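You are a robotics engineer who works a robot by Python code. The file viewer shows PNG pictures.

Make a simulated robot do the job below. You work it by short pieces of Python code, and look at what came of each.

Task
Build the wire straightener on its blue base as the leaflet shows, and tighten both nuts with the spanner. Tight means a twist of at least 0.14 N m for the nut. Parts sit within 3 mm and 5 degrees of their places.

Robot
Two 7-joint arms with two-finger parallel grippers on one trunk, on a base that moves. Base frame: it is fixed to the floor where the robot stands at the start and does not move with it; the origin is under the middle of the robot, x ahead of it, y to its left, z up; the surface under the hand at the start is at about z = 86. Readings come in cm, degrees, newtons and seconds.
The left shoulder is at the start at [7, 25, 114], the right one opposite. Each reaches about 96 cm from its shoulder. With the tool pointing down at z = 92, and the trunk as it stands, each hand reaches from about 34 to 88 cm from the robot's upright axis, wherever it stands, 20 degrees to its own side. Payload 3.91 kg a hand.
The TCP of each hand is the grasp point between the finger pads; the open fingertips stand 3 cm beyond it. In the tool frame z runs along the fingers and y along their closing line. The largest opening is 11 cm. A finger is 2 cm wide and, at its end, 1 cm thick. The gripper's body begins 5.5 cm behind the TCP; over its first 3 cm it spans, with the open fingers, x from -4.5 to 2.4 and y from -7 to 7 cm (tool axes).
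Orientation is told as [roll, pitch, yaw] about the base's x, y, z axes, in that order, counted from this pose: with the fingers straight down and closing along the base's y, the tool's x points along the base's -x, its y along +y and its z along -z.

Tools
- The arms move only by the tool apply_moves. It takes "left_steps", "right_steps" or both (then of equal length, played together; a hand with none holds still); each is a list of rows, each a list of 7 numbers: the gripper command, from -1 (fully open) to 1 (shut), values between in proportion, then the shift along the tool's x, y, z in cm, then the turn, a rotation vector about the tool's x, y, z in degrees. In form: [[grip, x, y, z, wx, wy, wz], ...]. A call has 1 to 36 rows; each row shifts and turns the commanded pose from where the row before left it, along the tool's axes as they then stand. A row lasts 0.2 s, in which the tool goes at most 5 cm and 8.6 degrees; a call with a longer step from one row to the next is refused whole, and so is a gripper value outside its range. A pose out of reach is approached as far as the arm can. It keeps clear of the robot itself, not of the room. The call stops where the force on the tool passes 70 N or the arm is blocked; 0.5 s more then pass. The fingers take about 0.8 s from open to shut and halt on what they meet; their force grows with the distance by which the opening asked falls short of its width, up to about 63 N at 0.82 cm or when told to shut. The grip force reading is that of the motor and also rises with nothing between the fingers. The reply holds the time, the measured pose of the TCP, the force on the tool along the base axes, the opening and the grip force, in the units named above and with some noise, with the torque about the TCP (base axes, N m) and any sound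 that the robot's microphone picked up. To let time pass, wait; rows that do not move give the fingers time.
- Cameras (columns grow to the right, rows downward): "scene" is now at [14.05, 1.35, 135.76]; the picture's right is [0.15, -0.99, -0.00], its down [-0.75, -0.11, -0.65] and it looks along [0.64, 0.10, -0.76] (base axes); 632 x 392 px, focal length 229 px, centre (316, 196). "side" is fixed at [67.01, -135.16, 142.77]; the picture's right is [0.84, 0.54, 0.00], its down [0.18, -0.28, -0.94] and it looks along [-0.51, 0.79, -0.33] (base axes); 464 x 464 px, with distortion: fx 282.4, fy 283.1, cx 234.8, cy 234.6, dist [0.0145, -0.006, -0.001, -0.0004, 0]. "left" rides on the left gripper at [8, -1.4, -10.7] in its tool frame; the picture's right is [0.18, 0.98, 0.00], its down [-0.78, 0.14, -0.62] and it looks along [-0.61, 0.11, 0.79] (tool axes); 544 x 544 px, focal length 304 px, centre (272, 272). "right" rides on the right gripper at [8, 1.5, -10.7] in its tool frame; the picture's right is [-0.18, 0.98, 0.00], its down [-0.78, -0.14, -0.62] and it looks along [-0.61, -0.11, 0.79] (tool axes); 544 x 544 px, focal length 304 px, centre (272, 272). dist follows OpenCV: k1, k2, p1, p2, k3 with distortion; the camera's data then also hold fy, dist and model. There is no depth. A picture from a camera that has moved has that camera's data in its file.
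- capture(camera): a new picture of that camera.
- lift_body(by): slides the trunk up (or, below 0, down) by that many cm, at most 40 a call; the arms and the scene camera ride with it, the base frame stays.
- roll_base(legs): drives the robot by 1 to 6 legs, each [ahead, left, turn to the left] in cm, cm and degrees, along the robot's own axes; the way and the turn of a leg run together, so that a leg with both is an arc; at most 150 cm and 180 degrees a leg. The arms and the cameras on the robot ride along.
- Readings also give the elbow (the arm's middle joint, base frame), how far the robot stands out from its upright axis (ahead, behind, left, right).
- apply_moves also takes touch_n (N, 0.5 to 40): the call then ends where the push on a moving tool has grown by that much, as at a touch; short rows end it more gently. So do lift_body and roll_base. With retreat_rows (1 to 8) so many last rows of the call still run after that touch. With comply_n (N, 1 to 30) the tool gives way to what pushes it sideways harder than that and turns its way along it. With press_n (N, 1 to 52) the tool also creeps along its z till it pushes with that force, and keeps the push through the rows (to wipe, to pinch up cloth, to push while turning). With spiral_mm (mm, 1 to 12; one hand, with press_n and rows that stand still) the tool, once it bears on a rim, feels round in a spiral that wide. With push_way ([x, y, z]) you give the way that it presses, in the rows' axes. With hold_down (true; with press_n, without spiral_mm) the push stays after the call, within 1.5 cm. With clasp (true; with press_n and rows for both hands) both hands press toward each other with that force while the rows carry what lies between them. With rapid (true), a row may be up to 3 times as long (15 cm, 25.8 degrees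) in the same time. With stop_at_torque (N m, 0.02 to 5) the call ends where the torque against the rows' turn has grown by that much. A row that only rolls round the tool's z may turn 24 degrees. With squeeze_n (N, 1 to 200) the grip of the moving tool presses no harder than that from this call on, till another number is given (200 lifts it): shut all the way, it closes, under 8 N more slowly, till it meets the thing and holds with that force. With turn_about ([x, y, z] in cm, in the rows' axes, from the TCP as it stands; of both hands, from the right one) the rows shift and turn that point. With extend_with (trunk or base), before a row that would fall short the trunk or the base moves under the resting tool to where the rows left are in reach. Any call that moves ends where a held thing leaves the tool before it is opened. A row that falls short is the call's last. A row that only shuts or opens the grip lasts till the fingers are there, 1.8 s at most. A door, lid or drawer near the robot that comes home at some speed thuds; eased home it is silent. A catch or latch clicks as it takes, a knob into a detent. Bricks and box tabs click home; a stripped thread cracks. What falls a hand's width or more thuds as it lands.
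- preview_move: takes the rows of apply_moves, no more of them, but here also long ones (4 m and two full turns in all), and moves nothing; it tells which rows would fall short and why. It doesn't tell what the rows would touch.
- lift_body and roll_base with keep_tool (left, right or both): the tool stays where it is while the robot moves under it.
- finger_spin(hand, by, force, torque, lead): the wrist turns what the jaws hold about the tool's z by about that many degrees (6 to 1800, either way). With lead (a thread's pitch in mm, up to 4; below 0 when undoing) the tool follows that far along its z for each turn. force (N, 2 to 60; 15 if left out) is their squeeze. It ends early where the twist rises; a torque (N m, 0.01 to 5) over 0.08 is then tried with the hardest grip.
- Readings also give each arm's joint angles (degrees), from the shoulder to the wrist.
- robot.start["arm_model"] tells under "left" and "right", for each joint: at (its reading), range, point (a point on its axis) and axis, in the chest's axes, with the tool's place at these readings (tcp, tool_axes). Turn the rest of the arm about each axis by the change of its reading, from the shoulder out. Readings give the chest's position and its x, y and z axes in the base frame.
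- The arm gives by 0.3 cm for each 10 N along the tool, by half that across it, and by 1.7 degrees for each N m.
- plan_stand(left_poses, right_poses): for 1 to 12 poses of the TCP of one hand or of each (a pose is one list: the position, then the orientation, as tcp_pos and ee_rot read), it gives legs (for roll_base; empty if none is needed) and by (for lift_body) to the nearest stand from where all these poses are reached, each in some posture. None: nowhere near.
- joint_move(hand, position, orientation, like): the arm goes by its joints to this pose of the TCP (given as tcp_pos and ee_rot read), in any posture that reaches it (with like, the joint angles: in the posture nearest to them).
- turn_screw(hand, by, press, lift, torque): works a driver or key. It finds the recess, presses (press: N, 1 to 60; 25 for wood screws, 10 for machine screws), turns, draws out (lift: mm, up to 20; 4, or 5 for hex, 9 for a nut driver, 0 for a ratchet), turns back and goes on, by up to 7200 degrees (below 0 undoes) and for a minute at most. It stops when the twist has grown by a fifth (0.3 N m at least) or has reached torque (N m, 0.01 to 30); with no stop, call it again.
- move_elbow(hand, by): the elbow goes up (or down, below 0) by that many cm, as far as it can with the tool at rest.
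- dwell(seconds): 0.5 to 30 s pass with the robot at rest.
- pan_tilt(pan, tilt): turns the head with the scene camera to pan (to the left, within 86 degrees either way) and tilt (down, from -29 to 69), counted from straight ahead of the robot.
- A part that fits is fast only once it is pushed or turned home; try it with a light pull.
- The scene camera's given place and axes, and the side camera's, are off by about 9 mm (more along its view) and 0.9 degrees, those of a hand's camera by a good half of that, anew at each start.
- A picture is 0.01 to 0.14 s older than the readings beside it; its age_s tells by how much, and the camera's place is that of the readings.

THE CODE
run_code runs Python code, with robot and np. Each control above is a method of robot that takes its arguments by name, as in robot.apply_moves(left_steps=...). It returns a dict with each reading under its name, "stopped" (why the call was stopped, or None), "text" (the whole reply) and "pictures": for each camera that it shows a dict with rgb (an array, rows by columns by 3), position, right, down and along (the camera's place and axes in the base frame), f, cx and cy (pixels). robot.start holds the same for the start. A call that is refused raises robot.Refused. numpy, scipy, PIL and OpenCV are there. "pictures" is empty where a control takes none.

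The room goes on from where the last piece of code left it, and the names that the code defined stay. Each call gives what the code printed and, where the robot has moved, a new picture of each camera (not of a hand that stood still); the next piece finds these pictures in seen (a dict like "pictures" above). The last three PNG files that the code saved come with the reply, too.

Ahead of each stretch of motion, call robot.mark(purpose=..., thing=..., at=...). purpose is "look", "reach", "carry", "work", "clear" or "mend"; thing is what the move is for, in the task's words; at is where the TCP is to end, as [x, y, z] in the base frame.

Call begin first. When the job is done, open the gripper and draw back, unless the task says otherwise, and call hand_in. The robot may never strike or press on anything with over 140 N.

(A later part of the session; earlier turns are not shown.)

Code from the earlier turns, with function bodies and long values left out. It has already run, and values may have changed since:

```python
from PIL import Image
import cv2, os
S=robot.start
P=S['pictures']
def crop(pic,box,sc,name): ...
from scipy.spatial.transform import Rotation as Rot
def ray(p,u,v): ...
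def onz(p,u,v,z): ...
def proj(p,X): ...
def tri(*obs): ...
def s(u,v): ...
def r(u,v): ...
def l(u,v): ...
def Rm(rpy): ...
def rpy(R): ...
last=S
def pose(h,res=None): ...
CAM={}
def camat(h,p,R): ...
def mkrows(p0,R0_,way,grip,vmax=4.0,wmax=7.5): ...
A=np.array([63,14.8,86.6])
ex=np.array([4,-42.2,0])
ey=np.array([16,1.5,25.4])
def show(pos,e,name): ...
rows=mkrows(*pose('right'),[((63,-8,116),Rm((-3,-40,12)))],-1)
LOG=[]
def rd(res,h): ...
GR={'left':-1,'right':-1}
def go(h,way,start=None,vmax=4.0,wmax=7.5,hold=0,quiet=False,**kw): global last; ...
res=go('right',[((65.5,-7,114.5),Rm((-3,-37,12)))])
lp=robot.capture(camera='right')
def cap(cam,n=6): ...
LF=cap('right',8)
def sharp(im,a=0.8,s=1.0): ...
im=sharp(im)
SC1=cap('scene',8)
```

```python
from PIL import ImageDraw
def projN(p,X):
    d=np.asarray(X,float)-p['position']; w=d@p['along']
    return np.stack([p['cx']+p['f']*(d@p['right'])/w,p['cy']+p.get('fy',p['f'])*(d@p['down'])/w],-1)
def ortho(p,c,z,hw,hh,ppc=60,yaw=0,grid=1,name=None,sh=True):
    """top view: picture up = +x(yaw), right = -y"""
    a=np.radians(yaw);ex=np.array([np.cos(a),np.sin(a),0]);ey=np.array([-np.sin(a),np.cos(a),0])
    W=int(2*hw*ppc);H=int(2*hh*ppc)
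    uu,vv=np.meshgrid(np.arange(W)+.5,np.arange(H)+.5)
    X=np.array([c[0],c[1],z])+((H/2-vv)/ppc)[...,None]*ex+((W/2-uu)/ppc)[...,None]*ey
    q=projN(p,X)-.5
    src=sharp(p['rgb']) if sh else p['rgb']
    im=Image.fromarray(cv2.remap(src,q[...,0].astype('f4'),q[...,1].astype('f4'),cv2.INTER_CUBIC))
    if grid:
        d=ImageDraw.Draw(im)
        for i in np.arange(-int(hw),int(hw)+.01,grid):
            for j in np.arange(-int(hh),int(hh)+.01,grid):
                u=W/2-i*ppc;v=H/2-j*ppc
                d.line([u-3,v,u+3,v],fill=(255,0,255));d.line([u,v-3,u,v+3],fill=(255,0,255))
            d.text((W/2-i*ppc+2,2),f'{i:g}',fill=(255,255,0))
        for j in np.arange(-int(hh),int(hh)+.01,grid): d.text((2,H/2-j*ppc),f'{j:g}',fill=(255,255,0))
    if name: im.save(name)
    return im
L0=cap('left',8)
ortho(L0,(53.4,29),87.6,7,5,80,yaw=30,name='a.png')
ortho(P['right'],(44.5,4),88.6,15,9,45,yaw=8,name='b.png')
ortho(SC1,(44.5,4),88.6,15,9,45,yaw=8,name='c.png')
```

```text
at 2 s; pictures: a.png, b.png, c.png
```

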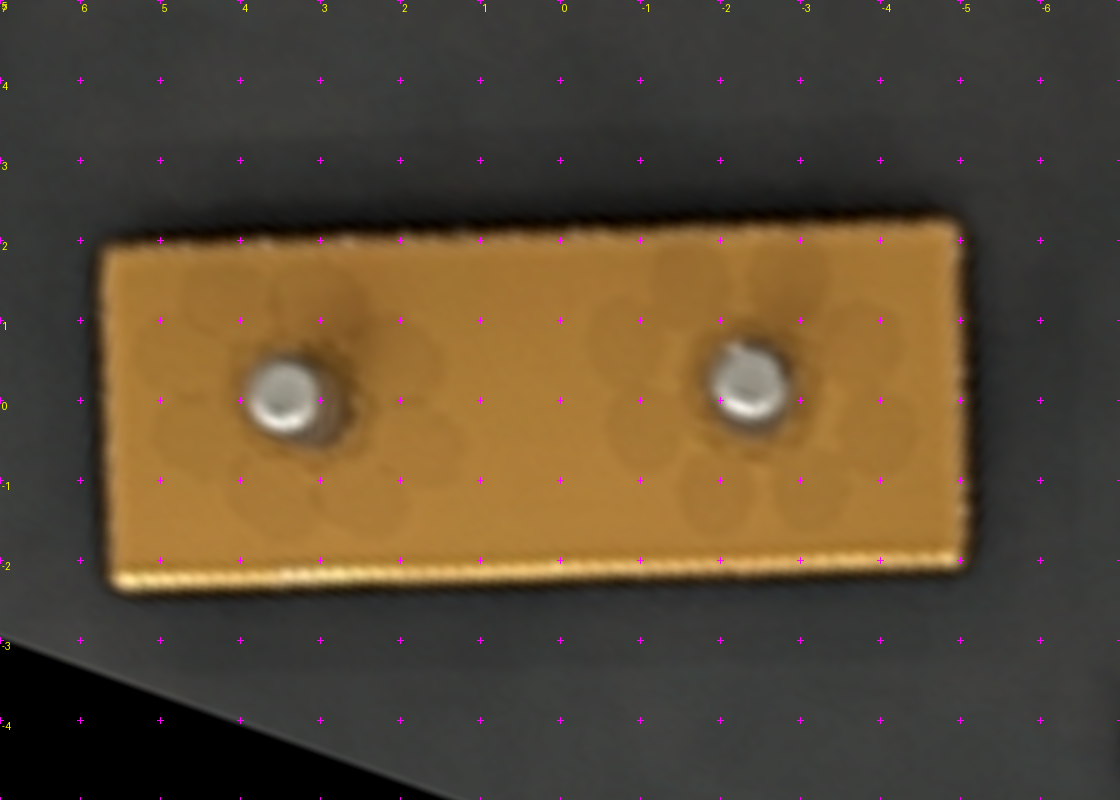

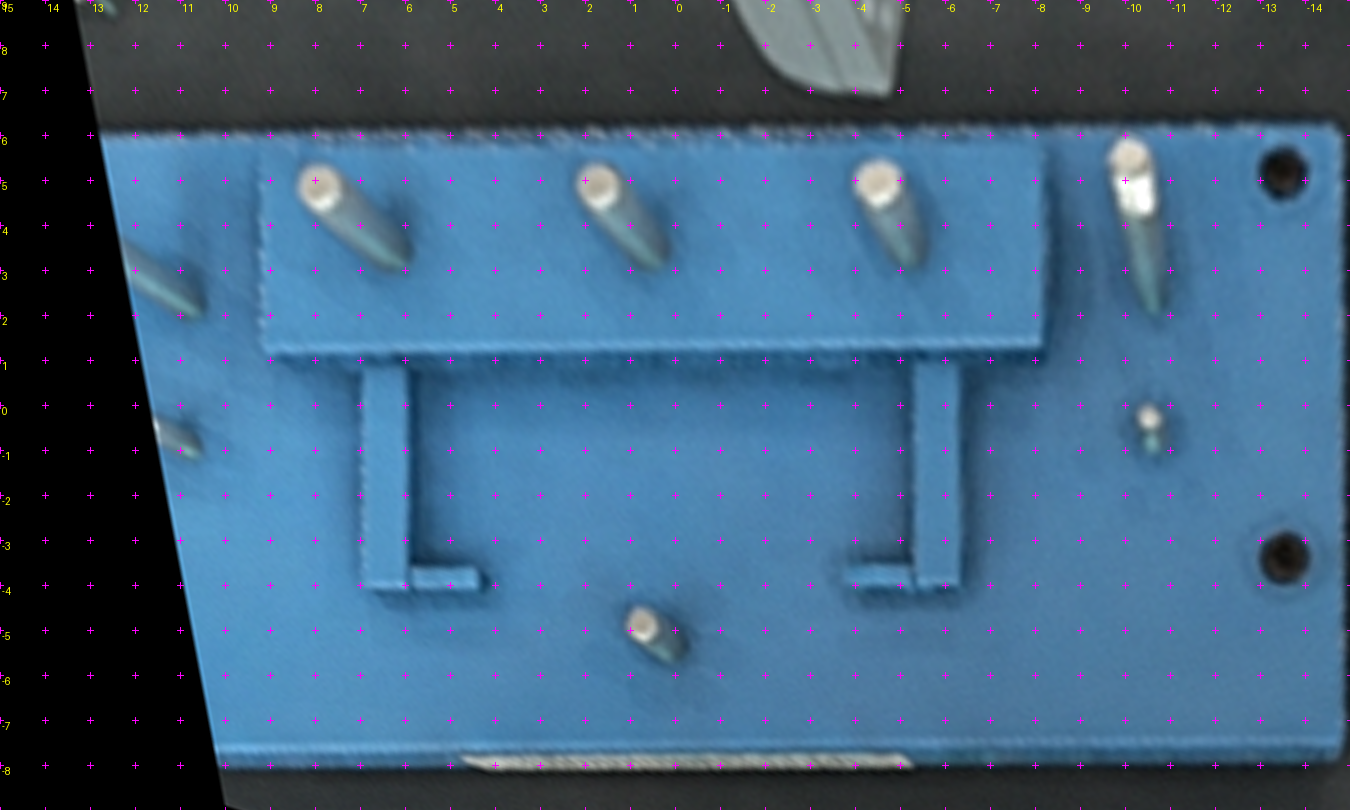

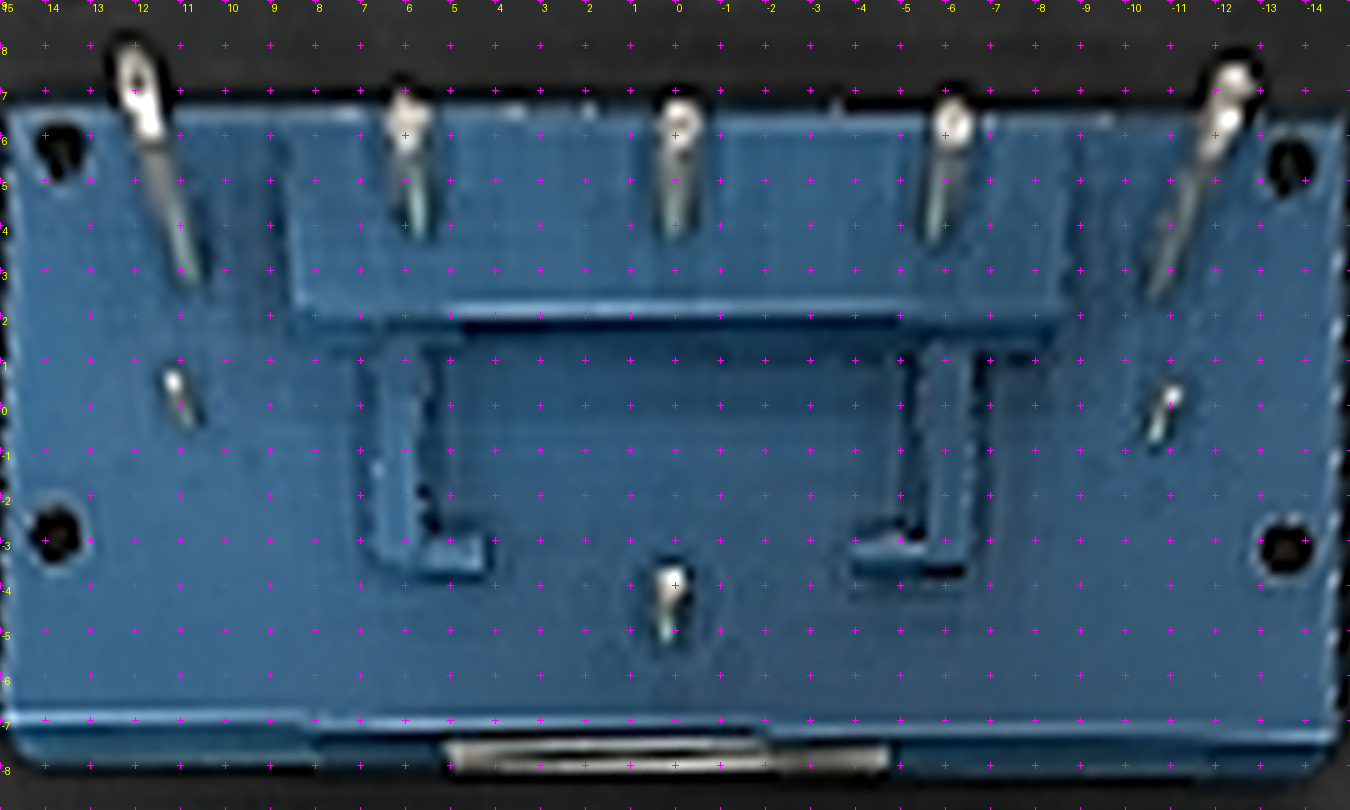

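```python
def zoom(p,box,sc,pts=(),segs=(),name=None,step=10,sh=True):
    src=p['rgb'] if isinstance(p,dict) else p
    if sh: src=sharp(src)
    box=[int(round(b)) for b in box]
    im=Image.fromarray(src).crop(box);im=im.resize((int(im.width*sc),int(im.height*sc)),Image.BICUBIC)
    d=ImageDraw.Draw(im)
    f=lambda q:((q[0]-box[0])*sc,(q[1]-box[1])*sc)
    if step:
        for u in range(box[0]-box[0]%step+step,box[2],step):
            d.text(((u-box[0])*sc+1,0),str(u),fill=(255,255,0))
            for v in range(box[1]-box[1]%step+step,box[3],step):
                x,y=f((u,v));d.line([x-2,y,x+2,y],fill=(255,0,255));d.line([x,y-2,x,y+2],fill=(255,0,255))
        for v in range(box[1]-box[1]%step+step,box[3],step): d.text((0,(v-box[1])*sc),str(v),fill=(255,255,0))
    for q in pts:
        x,y=f(q);d.ellipse([x-2,y-2,x+2,y+2],outline=(255,0,0))
    for sg in segs: d.line([f(q) for q in sg],fill=(255,0,0))
    if name: im.save(name)
    return im
def hcat(ims,name):
    W=sum(i.width for i in ims);H=max(i.height for i in ims);o=Image.new('RGB',(W,H));x=0
    for i in ims:o.paste(i,(x,0));x+=i.width
    o.save(name)
def toolcam(h): return camat(h,np.zeros(3),np.eye(3))
def fing(c,op):
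    return [projN(c,[(1,s_*op/2,-3),(1,s_*op/2,3),(-1,s_*op/2,3),(-1,s_*op/2,-3)]) for s_ in (1,-1)]
c=toolcam('left');hcat([zoom(L0,(70,185,190,320),6,segs=fing(c,11)),zoom(L0,(345,220,465,355),6,segs=fing(c,11))],'a.png')
c=toolcam('right');hcat([zoom(LF,(75,225,195,360),6,segs=fing(c,11)),zoom(LF,(370,190,490,325),6,segs=fing(c,11))],'b.png')
```

```text
at 2 s; pictures: a.png, b.png
```

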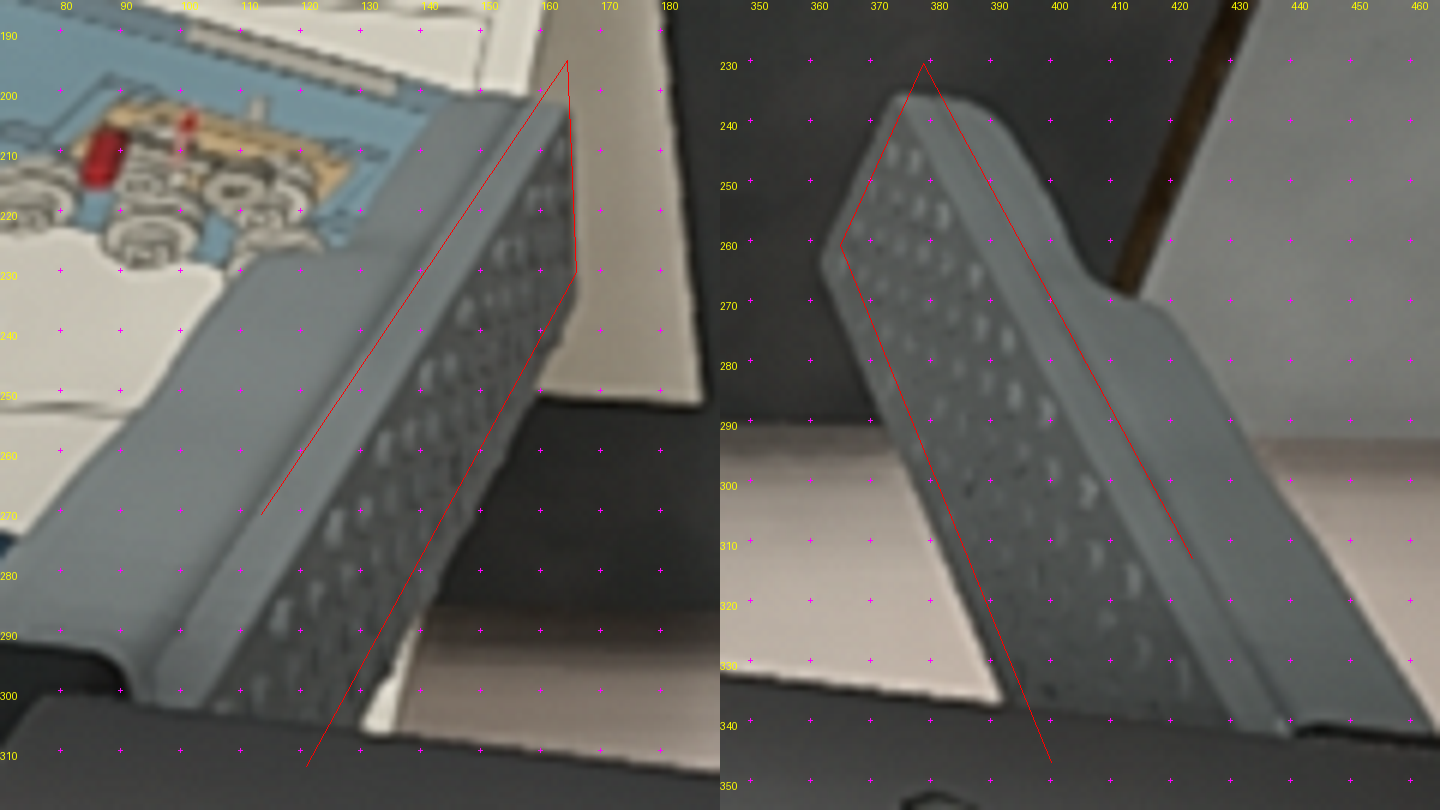

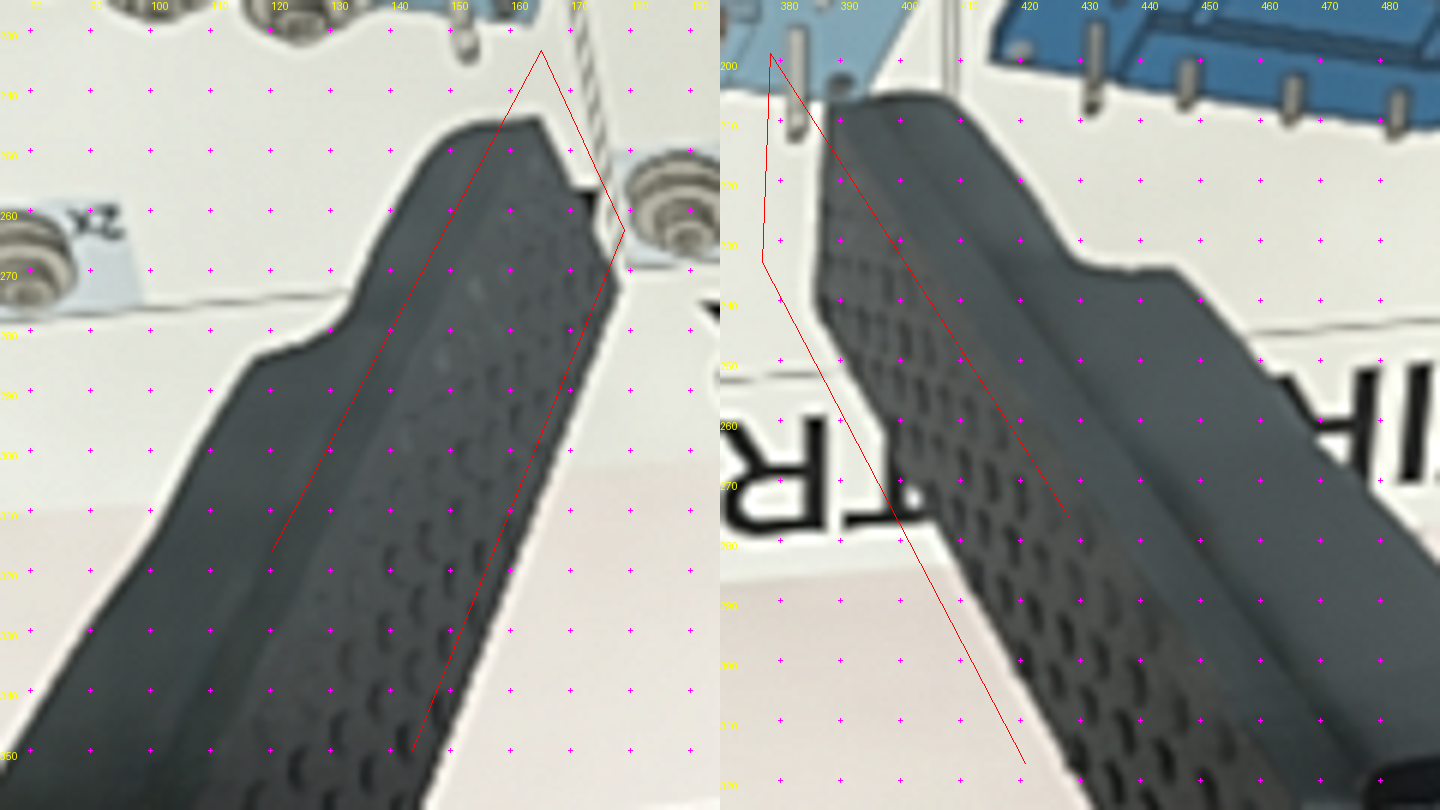

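```python
def rel(c,p,R):
    Rc=np.column_stack([c['right'],c['down'],c['along']]);return R.T@(c['position']-p),R.T@Rc
np.set_printoptions(precision=3)
print(rel(LF,*pose('right')));print(rel(L0,*pose('left')));print(CAM)
print(lp['text'],lp['taken'])
print(last['pictures'].keys(), LF['position'],last['pictures']['right']['position'],seen['right']['position'])
hcat([zoom(L0,(40,290,280,400),3),zoom(L0,(300,310,540,420),3)],'a.png')
hcat([zoom(LF,(10,350,250,470),3),zoom(LF,(304,310,544,430),3)],'b.png')
```

```text
(array([  8.017,   1.539, -10.717]), array([[-0.181, -0.774, -0.606],
       [ 0.983, -0.143, -0.112],
       [ 0.   , -0.616,  0.787]]))
(array([  8.08,  -1.34, -10.81]), array([[ 0.178, -0.777, -0.604],
       [ 0.984,  0.142,  0.108],
       [ 0.002, -0.614,  0.79 ]]))
{'left': (array([  7.97,  -1.44, -10.91]), array([[ 0.178, -0.775, -0.606],
       [ 0.984,  0.142,  0.108],
       [ 0.002, -0.616,  0.788]])), 'right': (array([  8.149,   1.53 , -10.866]), array([[-0.178, -0.775, -0.607],
       [ 0.984, -0.139, -0.11 ],
       [ 0.001, -0.617,  0.787]]))}
taken 
Traceback (most recent call last):
  File "code11", line 7, in <module>
    print(last['pictures'].keys(), LF['position'],last['pictures']['right']['position'],seen['right']['position'])
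                                                  ~~~~~~~~~~~~~~~~^^^^^^^^^
KeyError: 'right'
at 2 s; pictures: none, as the robot has not moved
```

```python
print(last['pictures'].keys(), seen.keys())
hcat([zoom(L0,(70,310,210,360),5),zoom(L0,(350,335,490,385),5)],'a.png')
hcat([zoom(LF,(50,375,190,425),5),zoom(LF,(360,340,500,390),5)],'b.png')
a=robot.capture(camera='left')['pictures']['left']['rgb'].astype(float);b=robot.capture(camera='left')['pictures']['left']['rgb'].astype(float);print(np.abs(a-b).mean())
```

```text
dict_keys([]) dict_keys(['scene', 'right', 'left', 'side'])
13.403926299380046
at 2 s; pictures: a.png, b.png
```

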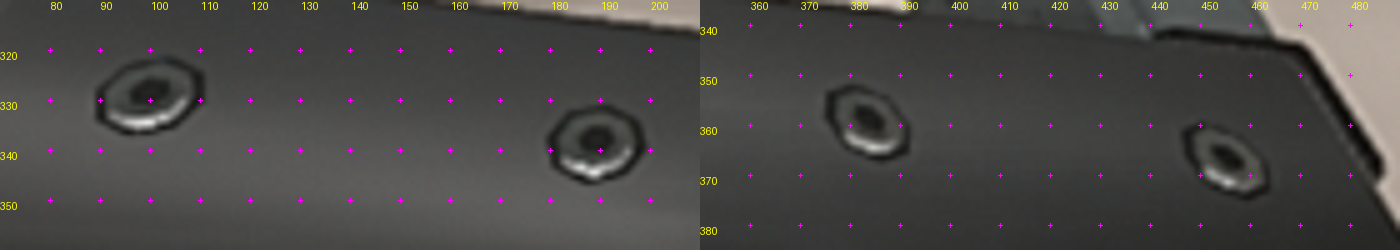

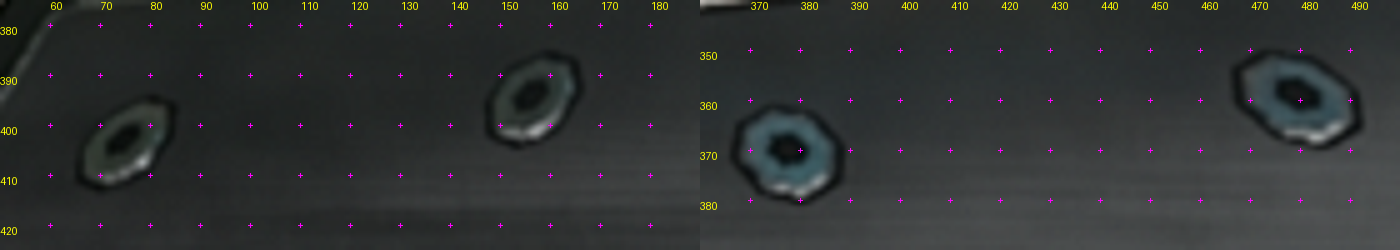

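```python
from scipy.optimize import least_squares
from scipy.ndimage import map_coordinates, gaussian_filter
def nomR(sg):
    al=np.array([-0.6059,0.1095*sg,0.788]);rt=np.array([0.178*sg,0.984,0]);al/=np.linalg.norm(al);rt-=al*(rt@al);rt/=np.linalg.norm(rt)
    return np.column_stack([rt,np.cross(al,rt),al])
NOM={'left':(np.array([8,-1.45,-10.75]),nomR(1)),'right':(np.array([8,1.48,-10.75]),nomR(-1))}
HE={'left':np.zeros(6),'right':np.zeros(6)}
def camat(h,p,R,he=None):
    he=HE[h] if he is None else he
    t=NOM[h][0]+he[:3];M=R@Rot.from_rotvec(np.radians(he[3:6])).as_matrix()@NOM[h][1]
    return dict(position=p+R@t,right=M[:,0],down=M[:,1],along=M[:,2],f=303.8,cx=272.,cy=272.)
def edgepts(rgb,a,b,n=12,w=2.5,sig=0.7,pol=0):
    """sub-pixel edge points near the segment a-b (pixel-edge coords)"""
    f=gaussian_filter(rgb.astype(float),(sig,sig,0));a=np.array(a,float);b=np.array(b,float)
    t=(b-a)/np.linalg.norm(b-a);nr=np.array([-t[1],t[0]]);ss=np.arange(-w,w+.01,.1);out=[]
    for k in (np.arange(n)+.5)/n:
        c=a+k*(b-a);pr=0
        for dt in (-1,0,1):
            q=c+dt*t+ss[:,None]*nr-.5
            pr=pr+np.stack([map_coordinates(f[...,j],[q[:,1],q[:,0]],order=3,prefilter=False,mode='nearest') for j in range(3)],1)
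        g=np.gradient(pr,axis=0);g=np.linalg.norm(g,axis=1) if not pol else pol*g.sum(1)
        i=g.argmax()
        if 0<i<len(ss)-1: out.append(c+ss[i]*nr)
    return np.array(out)
FE={'left':[(-1,-1,edgepts(L0['rgb'],(163,242),(132,302))),(1,-1,edgepts(L0['rgb'],(363,268),(391,334))),(-1,0,edgepts(L0['rgb'],(164.6,206),(165.8,232),6)),(1,0,edgepts(L0['rgb'],(371.5,238),(362.5,260),6)),
 (-1,1,edgepts(L0['rgb'],(160,210),(106,299),w=3)),(1,1,edgepts(L0['rgb'],(377,243),(429,337),w=3))],
'right':[(-1,-1,edgepts(LF['rgb'],(176.5,277),(146,357))),(1,-1,edgepts(LF['rgb'],(388,246),(430,322))),(-1,0,edgepts(P['right']['rgb'],(166.5,247),(177,269),6)),(1,0,edgepts(LF['rgb'],(387.3,210),(385.8,237),6)),
 (-1,1,edgepts(P['right']['rgb'],(162,251),(114,357),w=3)),(1,1,edgepts(P['right']['rgb'],(392,214),(466,322),w=3))]}
SCR={'left':np.array([(99.8,328.6),(189.4,337.8),(383.6,359.0),(455.2,366.5)]),'right':np.array([(74.6,402.8),(156.3,394.2),(377.2,369.6),(479.6,358.8)])}
def linedist(q,pts):
    t=q[1]-q[0];t=t/np.linalg.norm(t);return (pts-q[0])@np.array([-t[1],t[0]])
def gripres(h,he,g):
    c=camat(h,np.zeros(3),np.eye(3),he);sx,sz,y1,y2,w,tz,hy=g;r_=[]
    r_.append((projN(c,[(sx,-y2,sz),(sx,-y1,sz),(sx,y1,sz),(sx,y2,sz)])-SCR[h]).ravel()/0.4)
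    for sg,k,pts in FE[h]:
        if len(pts)==0: continue
        q=projN(c,[(k*w,sg*hy,tz),(k*w,sg*hy,-3)] if k else [(w,sg*hy,tz),(-w,sg*hy,tz)])
        r_.append(np.clip(linedist(q,pts),-30,30)/0.5/np.sqrt(len(pts)/2))
    return np.concatenate(r_)
def gprior(g): return np.array([(g[4]-1)/.05,(g[5]-3)/.1,(g[6]-5.5)/.03])
def heprior(he): return np.r_[he[:3]/.35,he[3:6]/.4]
def f(x): return np.r_[gripres('left',x[:6],x[12:]),gripres('right',x[6:12],x[12:]),gprior(x[12:]),heprior(x[:6]),heprior(x[6:12])]
o=least_squares(f,np.r_[np.zeros(12),2.4,-6.5,2.3,4.2,1,3,5.5],loss='soft_l1')
sdv=np.sqrt(np.diag(np.linalg.inv(o.jac.T@o.jac)))
print(o.x[:6],o.x[6:12],o.x[12:],o.cost);print(sdv);print(o.fun[:8],o.fun.std())
HE['left']=o.x[:6];HE['right']=o.x[6:12];GP=o.x[12:]
c=toolcam('left');hcat([zoom(L0,(70,185,190,320),6,segs=fing(c,11),pts=np.vstack([e[2] for e in FE['left']])),zoom(L0,(345,220,465,355),6,segs=fing(c,11),pts=np.vstack([e[2] for e in FE['left']]))],'a.png')
c=toolcam('right');hcat([zoom(P['right'],(75,225,195,360),6,segs=fing(c,11),pts=np.vstack([e[2] for e in FE['right']])),zoom(P['right'],(370,190,490,325),6,segs=fing(c,11),pts=np.vstack([e[2] for e in FE['right']]))],'b.png')
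```

```text
[ 0.278 -0.151 -0.369 -0.607  0.436 -0.037] [ 0.209 -0.193  0.692 -0.264 -0.119  0.21 ] [ 2.311 -6.293  2.478  4.522  0.952  2.995  5.498] 17.874189620985454
[0.067 0.045 0.131 0.107 0.298 0.146 0.06  0.037 0.127 0.085 0.251 0.132 0.079 0.122 0.033 0.058 0.011 0.099 0.029]
[ 0.213 -0.2   -0.143  0.691 -0.428 -0.477  0.33  -0.024] 0.6948052017271439
at 2 s; pictures: a.png, b.png
```

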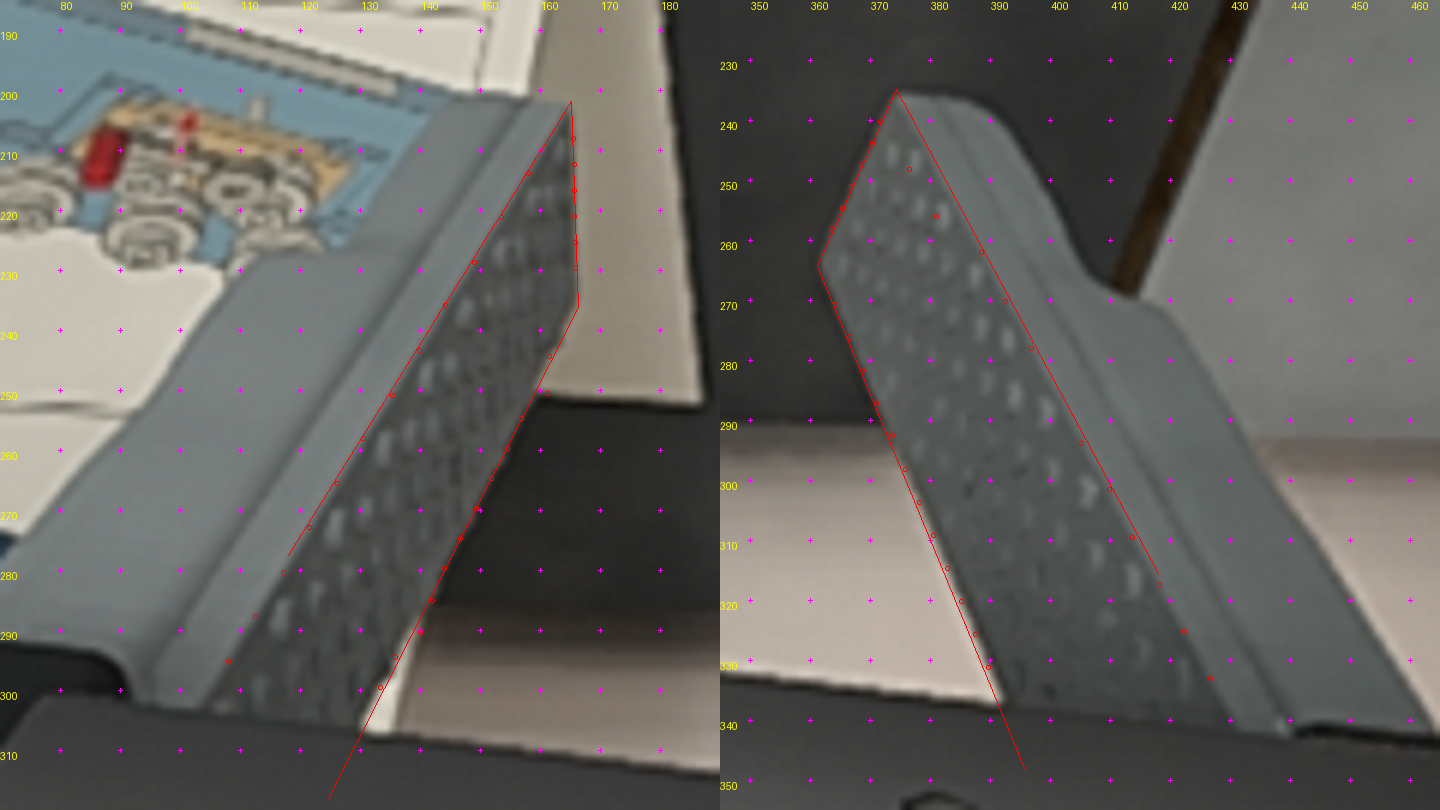

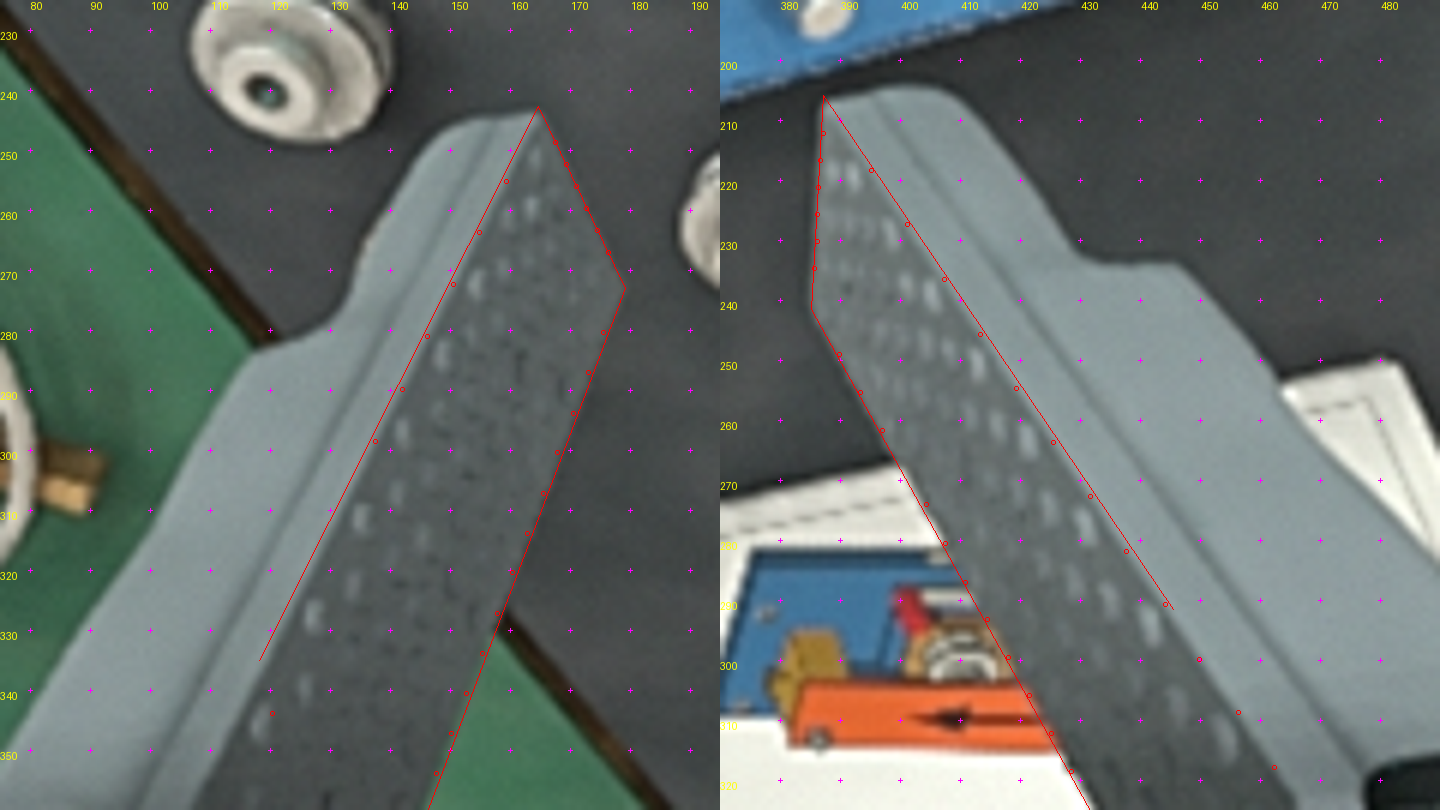

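```python
def G(op): return float(np.clip(1-2*op/11,-1,1))
VW={}
def view(name,h,n=6,res=None):
    q=cap(h,n);p,R=pose(h,res)
    VW[name]=dict(h=h,p=p,R=R,rgb=q['rgb'],op=(res or last)[h+'_opening']);return V(name)
def V(name,he=None):
    v=VW[name];c=camat(v['h'],v['p'],v['R'],he);c['rgb']=v['rgb'];return c
VW['L0']=dict(h='left',p=(pose('left',S)[0]+pose('left')[0])/2,R=pose('left')[1],rgb=L0['rgb'],op=11)
VW['R0']=dict(h='right',p=pose('right',S)[0],R=pose('right',S)[1],rgb=P['right']['rgb'],op=11)
VW['R1']=dict(h='right',p=pose('right')[0],R=pose('right')[1],rgb=LF['rgb'],op=11)
c=V('L0');a=onz(c,*l(612,853)[1:],90.5);b=onz(c,*l(815,760)[1:],90.5);print(a,b,(a+b)/2)
sl=(a+b)/2
robot.mark(purpose='reach',thing='first roller',at=[46.8,-21.6,100])
go('right',[((46.8,-21.6,100),Rm((0,0,7)),G(4.5))],hold=1)
view('R2','right')
robot.mark(purpose='reach',thing='slide with two pins',at=[round(sl[0],1),round(sl[1],1),99])
go('left',[((sl[0],sl[1],99),Rm((0,0,31.6)),G(8.5))],hold=1)
view('L1','left');SC2=cap('scene',8)
```

```text
[51.328 31.865 90.5  ] [54.168 27.215 90.5  ] [52.748 29.54  90.5  ]
right t=4.7 pos=[46.87, -21.49, 99.8] rot=[-0.1, -0.2, 7.0] F=[0.5, -0.4, 0.8] T=[-0.01, -0.03, 0.01] open=4.5 gf=0.0 J=[91.0, 53.0, -82.9, 124.1, -85.5, 96.1, -115.5] stopped=None
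left t=6.8 pos=[52.75, 29.67, 99.31] rot=[0.1, 0.0, 31.7] F=[0.2, 0.1, 0.6] T=[0.01, 0.01, 0.01] open=8.47 gf=0.1 J=[96.2, 59.2, -90.6, 113.3, -85.3, 93.1, -94.2] stopped=None
at 7 s; pictures: scene, right, left, side
```

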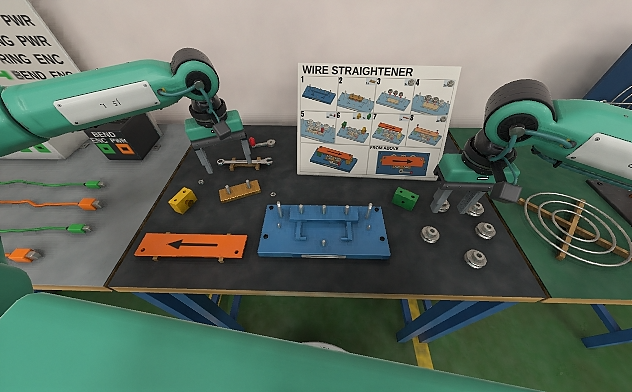

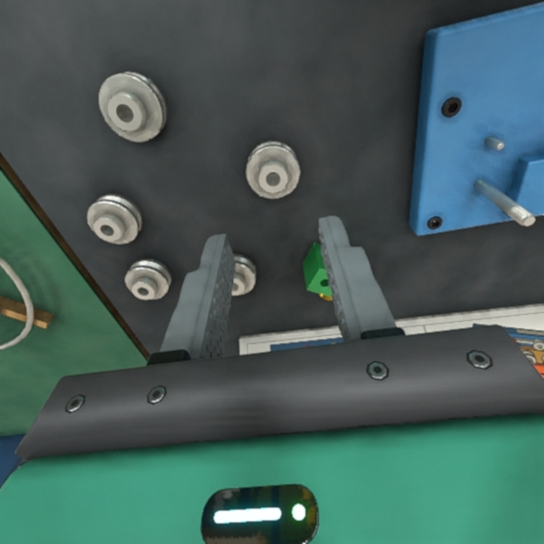

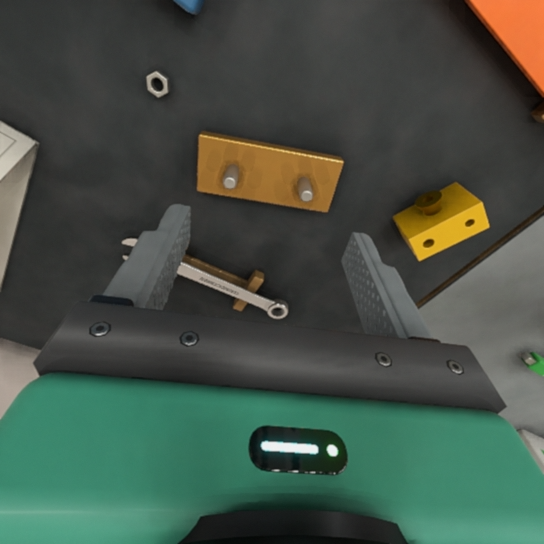

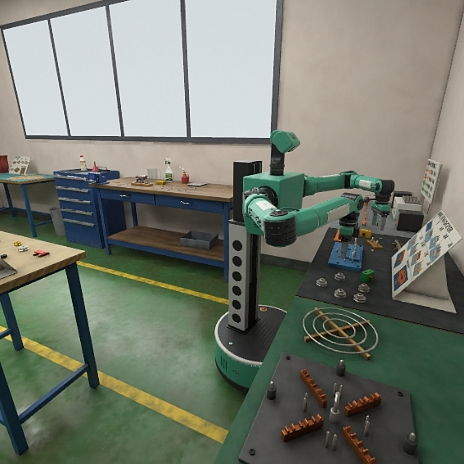

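```python
def sample(c,X,sig=0.6):
    key=id(c['rgb'])
    if key not in _FC: _FC[key]=(c['rgb'],gaussian_filter(c['rgb'].astype(float),(sig,sig,0)))
    f_=_FC[key][1];q=projN(c,X)-.5
    return cv2.remap(f_.astype('f4'),q[...,0].astype('f4'),q[...,1].astype('f4'),cv2.INTER_CUBIC,borderMode=cv2.BORDER_REPLICATE).astype(float)
_FC={}
def circ(c,X,r_,pol=0,w=0.15,search=0.0,ang=None,fixr=False,it=3):
    """refine a level circle; pol=+1: brighter outside"""
    X=np.array(X,float);th=np.radians(np.arange(0,360,7.5) if ang is None else np.array(ang,float));U=np.stack([np.cos(th),np.sin(th),0*th],1)
    if search:
        best=-1e9
        for dx in np.arange(-search,search+.01,.05):
            for dy in np.arange(-search,search+.01,.05):
                I=sample(c,X+[dx,dy,0]+np.array([r_-.07,r_+.07])[:,None,None]*U);d=I[1]-I[0]
                sc_=np.clip(pol*d.sum(1),-60,120).mean() if pol else np.clip(np.linalg.norm(d,axis=1),0,50).mean()
                if sc_>best: best=sc_;Xb=X+[dx,dy,0]
        X=Xb
    for k in range(it):
        rr=np.arange(r_-w,r_+w+1e-6,.005)
        I=sample(c,X+rr[:,None,None]*U);I=gaussian_filter(I,(4,0,0),mode='nearest');g=np.gradient(I,axis=0);g=pol*g.sum(2) if pol else np.linalg.norm(g,axis=2)
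        i=g.argmax(0);ok=(i>1)&(i<len(rr)-2);gm=g.max(0);ok&=gm>0.3*np.median(gm)
        E=(X+rr[i][:,None]*U)[ok]
        if len(E)<6: return None
        o=least_squares(lambda x:np.r_[np.hypot(E[:,0]-x[0],E[:,1]-x[1])-x[2],(x[2]-r_)*(10 if fixr else 0.1)],[X[0],X[1],r_],loss='cauchy',f_scale=.02)
        X[:2]=o.x[:2]
        if not fixr: r_=o.x[2]
    return dict(X=X,r=r_,uv=projN(c,X),E=projN(c,E),res=np.median(np.abs(o.fun)),n=len(E))
def ring(c,X,r_):
    th=np.radians(np.arange(0,361,10));return projN(c,np.array(X)+r_*np.stack([np.cos(th),np.sin(th),0*th],1))
def tiles(items,name,half=14,sc=7,cols=7):
    T=[]
    for lab,c,uv,segs in items:
        t=zoom(c,(round(uv[0])-half,round(uv[1])-half,round(uv[0])+half,round(uv[1])+half),sc,pts=[uv],segs=segs,step=0);ImageDraw.Draw(t).text((2,2),lab,fill=(255,255,0));T.append(t)
    w=T[0].width;o=Image.new('RGB',(w*min(cols,len(T)),w*((len(T)-1)//cols+1)))
    for i,t in enumerate(T):o.paste(t,(i%cols*w,i//cols*w))
    o.save(name)
OBS={}
def meas(lst,name='a.png',search=0.5,**kw):
    T=[]
    for pt,vn,X,r_,pol in lst:
        c=V(vn);o=circ(c,X,r_,pol,search=search,**kw)
        if o is None: print(pt,vn,'fail');continue
        OBS[(pt,vn)]=o['uv'];print(pt,vn,o['X'],round(o['r'],3),round(o['res'],3),o['n'])
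        T.append((pt+' '+vn,c,o['uv'],[ring(c,o['X'],o['r'])]))
    tiles(T,name)
def at(vn,u,v,z): return onz(V(vn),u,v,z)
lst=[('slp1','L0',at('L0',331,50.7,90.5),.4,-1),('slp2','L0',at('L0',280,74,90.5),.4,-1),('slp1','L1',at('L1',306,196,90.5),.4,-1),('slp2','L1',at('L1',230,183,90.5),.4,-1),
('nutB','L0',at('L0',216.7,46,87.3),.38,1),('nutB','L1',at('L1',157,84.5,87.3),.38,1),('nutA','L0',at('L0',402,101.5,87.3),.38,1),
('yelB','L0',at('L0',441.5,27,91),.45,1),('yelB','L1',at('L1',429,243,91),.45,1),('yelS','L1',at('L1',470,222.5,91),.35,1),
('ring','L0',at('L0',359.5,167.5,88.9),.7,1),('ring','L1',at('L1',278,310,88.9),.7,1),
('ro3','R0',at('R0',209,200.5,89),.48,1),('ro3','R2',at('R2',273,179,89),.48,1),('ro5','R0',at('R0',121,175.5,89),.48,1),('ro5','R2',at('R2',125,114,89),.48,1),
('ro4','R0',at('R0',119,240.5,89),.48,1),('ro4','R2',at('R2',107,230,89),.48,1),('ro2','R2',at('R2',143,292,89),.48,1),('ro1','R0',at('R0',202,269,89),.48,1),
('scRB','R0',at('R0',316.5,215.4,88.6),.55,1),('scRB','R2',at('R2',435,222,88.6),.55,1),('scRF','R0',at('R0',299.3,149.7,88.6),.55,1),('scRF','R2',at('R2',451,107,88.6),.55,1),
('grB','R0',at('R0',255.4,260,91),.45,1),('grS','R0',at('R0',278.3,264.7,91),.35,1),('grB','R2',at('R2',325,283,91),.45,1)]
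meas(lst,search=.25)
hcat([zoom(V('R2'),(410,85,544,245),7)],'b.png')
```

```text
slp1 L0 [51.29  31.809 90.5  ] 0.389 0.014 48
slp2 L0 [54.149 27.169 90.5  ] 0.389 0.017 48
slp1 L1 [51.254 31.796 90.5  ] 0.389 0.008 48
slp2 L1 [54.069 27.232 90.5  ] 0.388 0.008 48
nutB L0 [53.155 20.076 87.3  ] 0.366 0.023 48
nutB L1 [53.14  20.272 87.3  ] 0.386 0.006 48
nutA L0 [54.504 42.164 87.3  ] 0.358 0.02 48
yelB L0 [47.668 41.651 91.   ] 0.418 0.011 48
yelB L1 [47.638 41.279 91.   ] 0.391 0.014 48
yelS L1 [44.706 41.951 91.   ] 0.306 0.009 48
ring L0 [62.471 39.329 88.9  ] 0.635 0.028 48
ring L1 [62.1   39.083 88.9  ] 0.626 0.02 48
ro3 R0 [ 46.484 -21.484  89.   ] 0.477 0.015 48
ro3 R2 [ 46.601 -21.516  89.   ] 0.505 0.008 48
ro5 R0 [ 41.743 -30.385  89.   ] 0.49 0.021 48
ro5 R2 [ 41.875 -30.39   89.   ] 0.508 0.005 48
ro4 R0 [ 49.803 -34.794  89.   ] 0.483 0.023 48
ro4 R2 [ 49.911 -34.762  89.   ] 0.491 0.015 48
ro2 R2 [ 56.416 -34.014  89.   ] 0.463 0.019 48
ro1 R0 [ 56.338 -25.694  89.   ] 0.451 0.022 48
scRB R0 [51.031 -8.833 88.6  ] 0.536 0.027 48
scRB R2 [51.068 -8.989 88.6  ] 0.583 0.02 48
scRF R0 [42.74  -9.989 88.6  ] 0.538 0.02 48
scRF R2 [ 42.844 -10.161  88.6  ] 0.586 0.012 48
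grB R0 [ 54.77  -17.427  91.   ] 0.372 0.032 48
grS R0 [ 56.028 -14.62   91.   ] 0.257 0.019 48
grB R2 [ 54.708 -17.8    91.   ] 0.348 0.023 48
at 7 s; pictures: a.png, b.png
```

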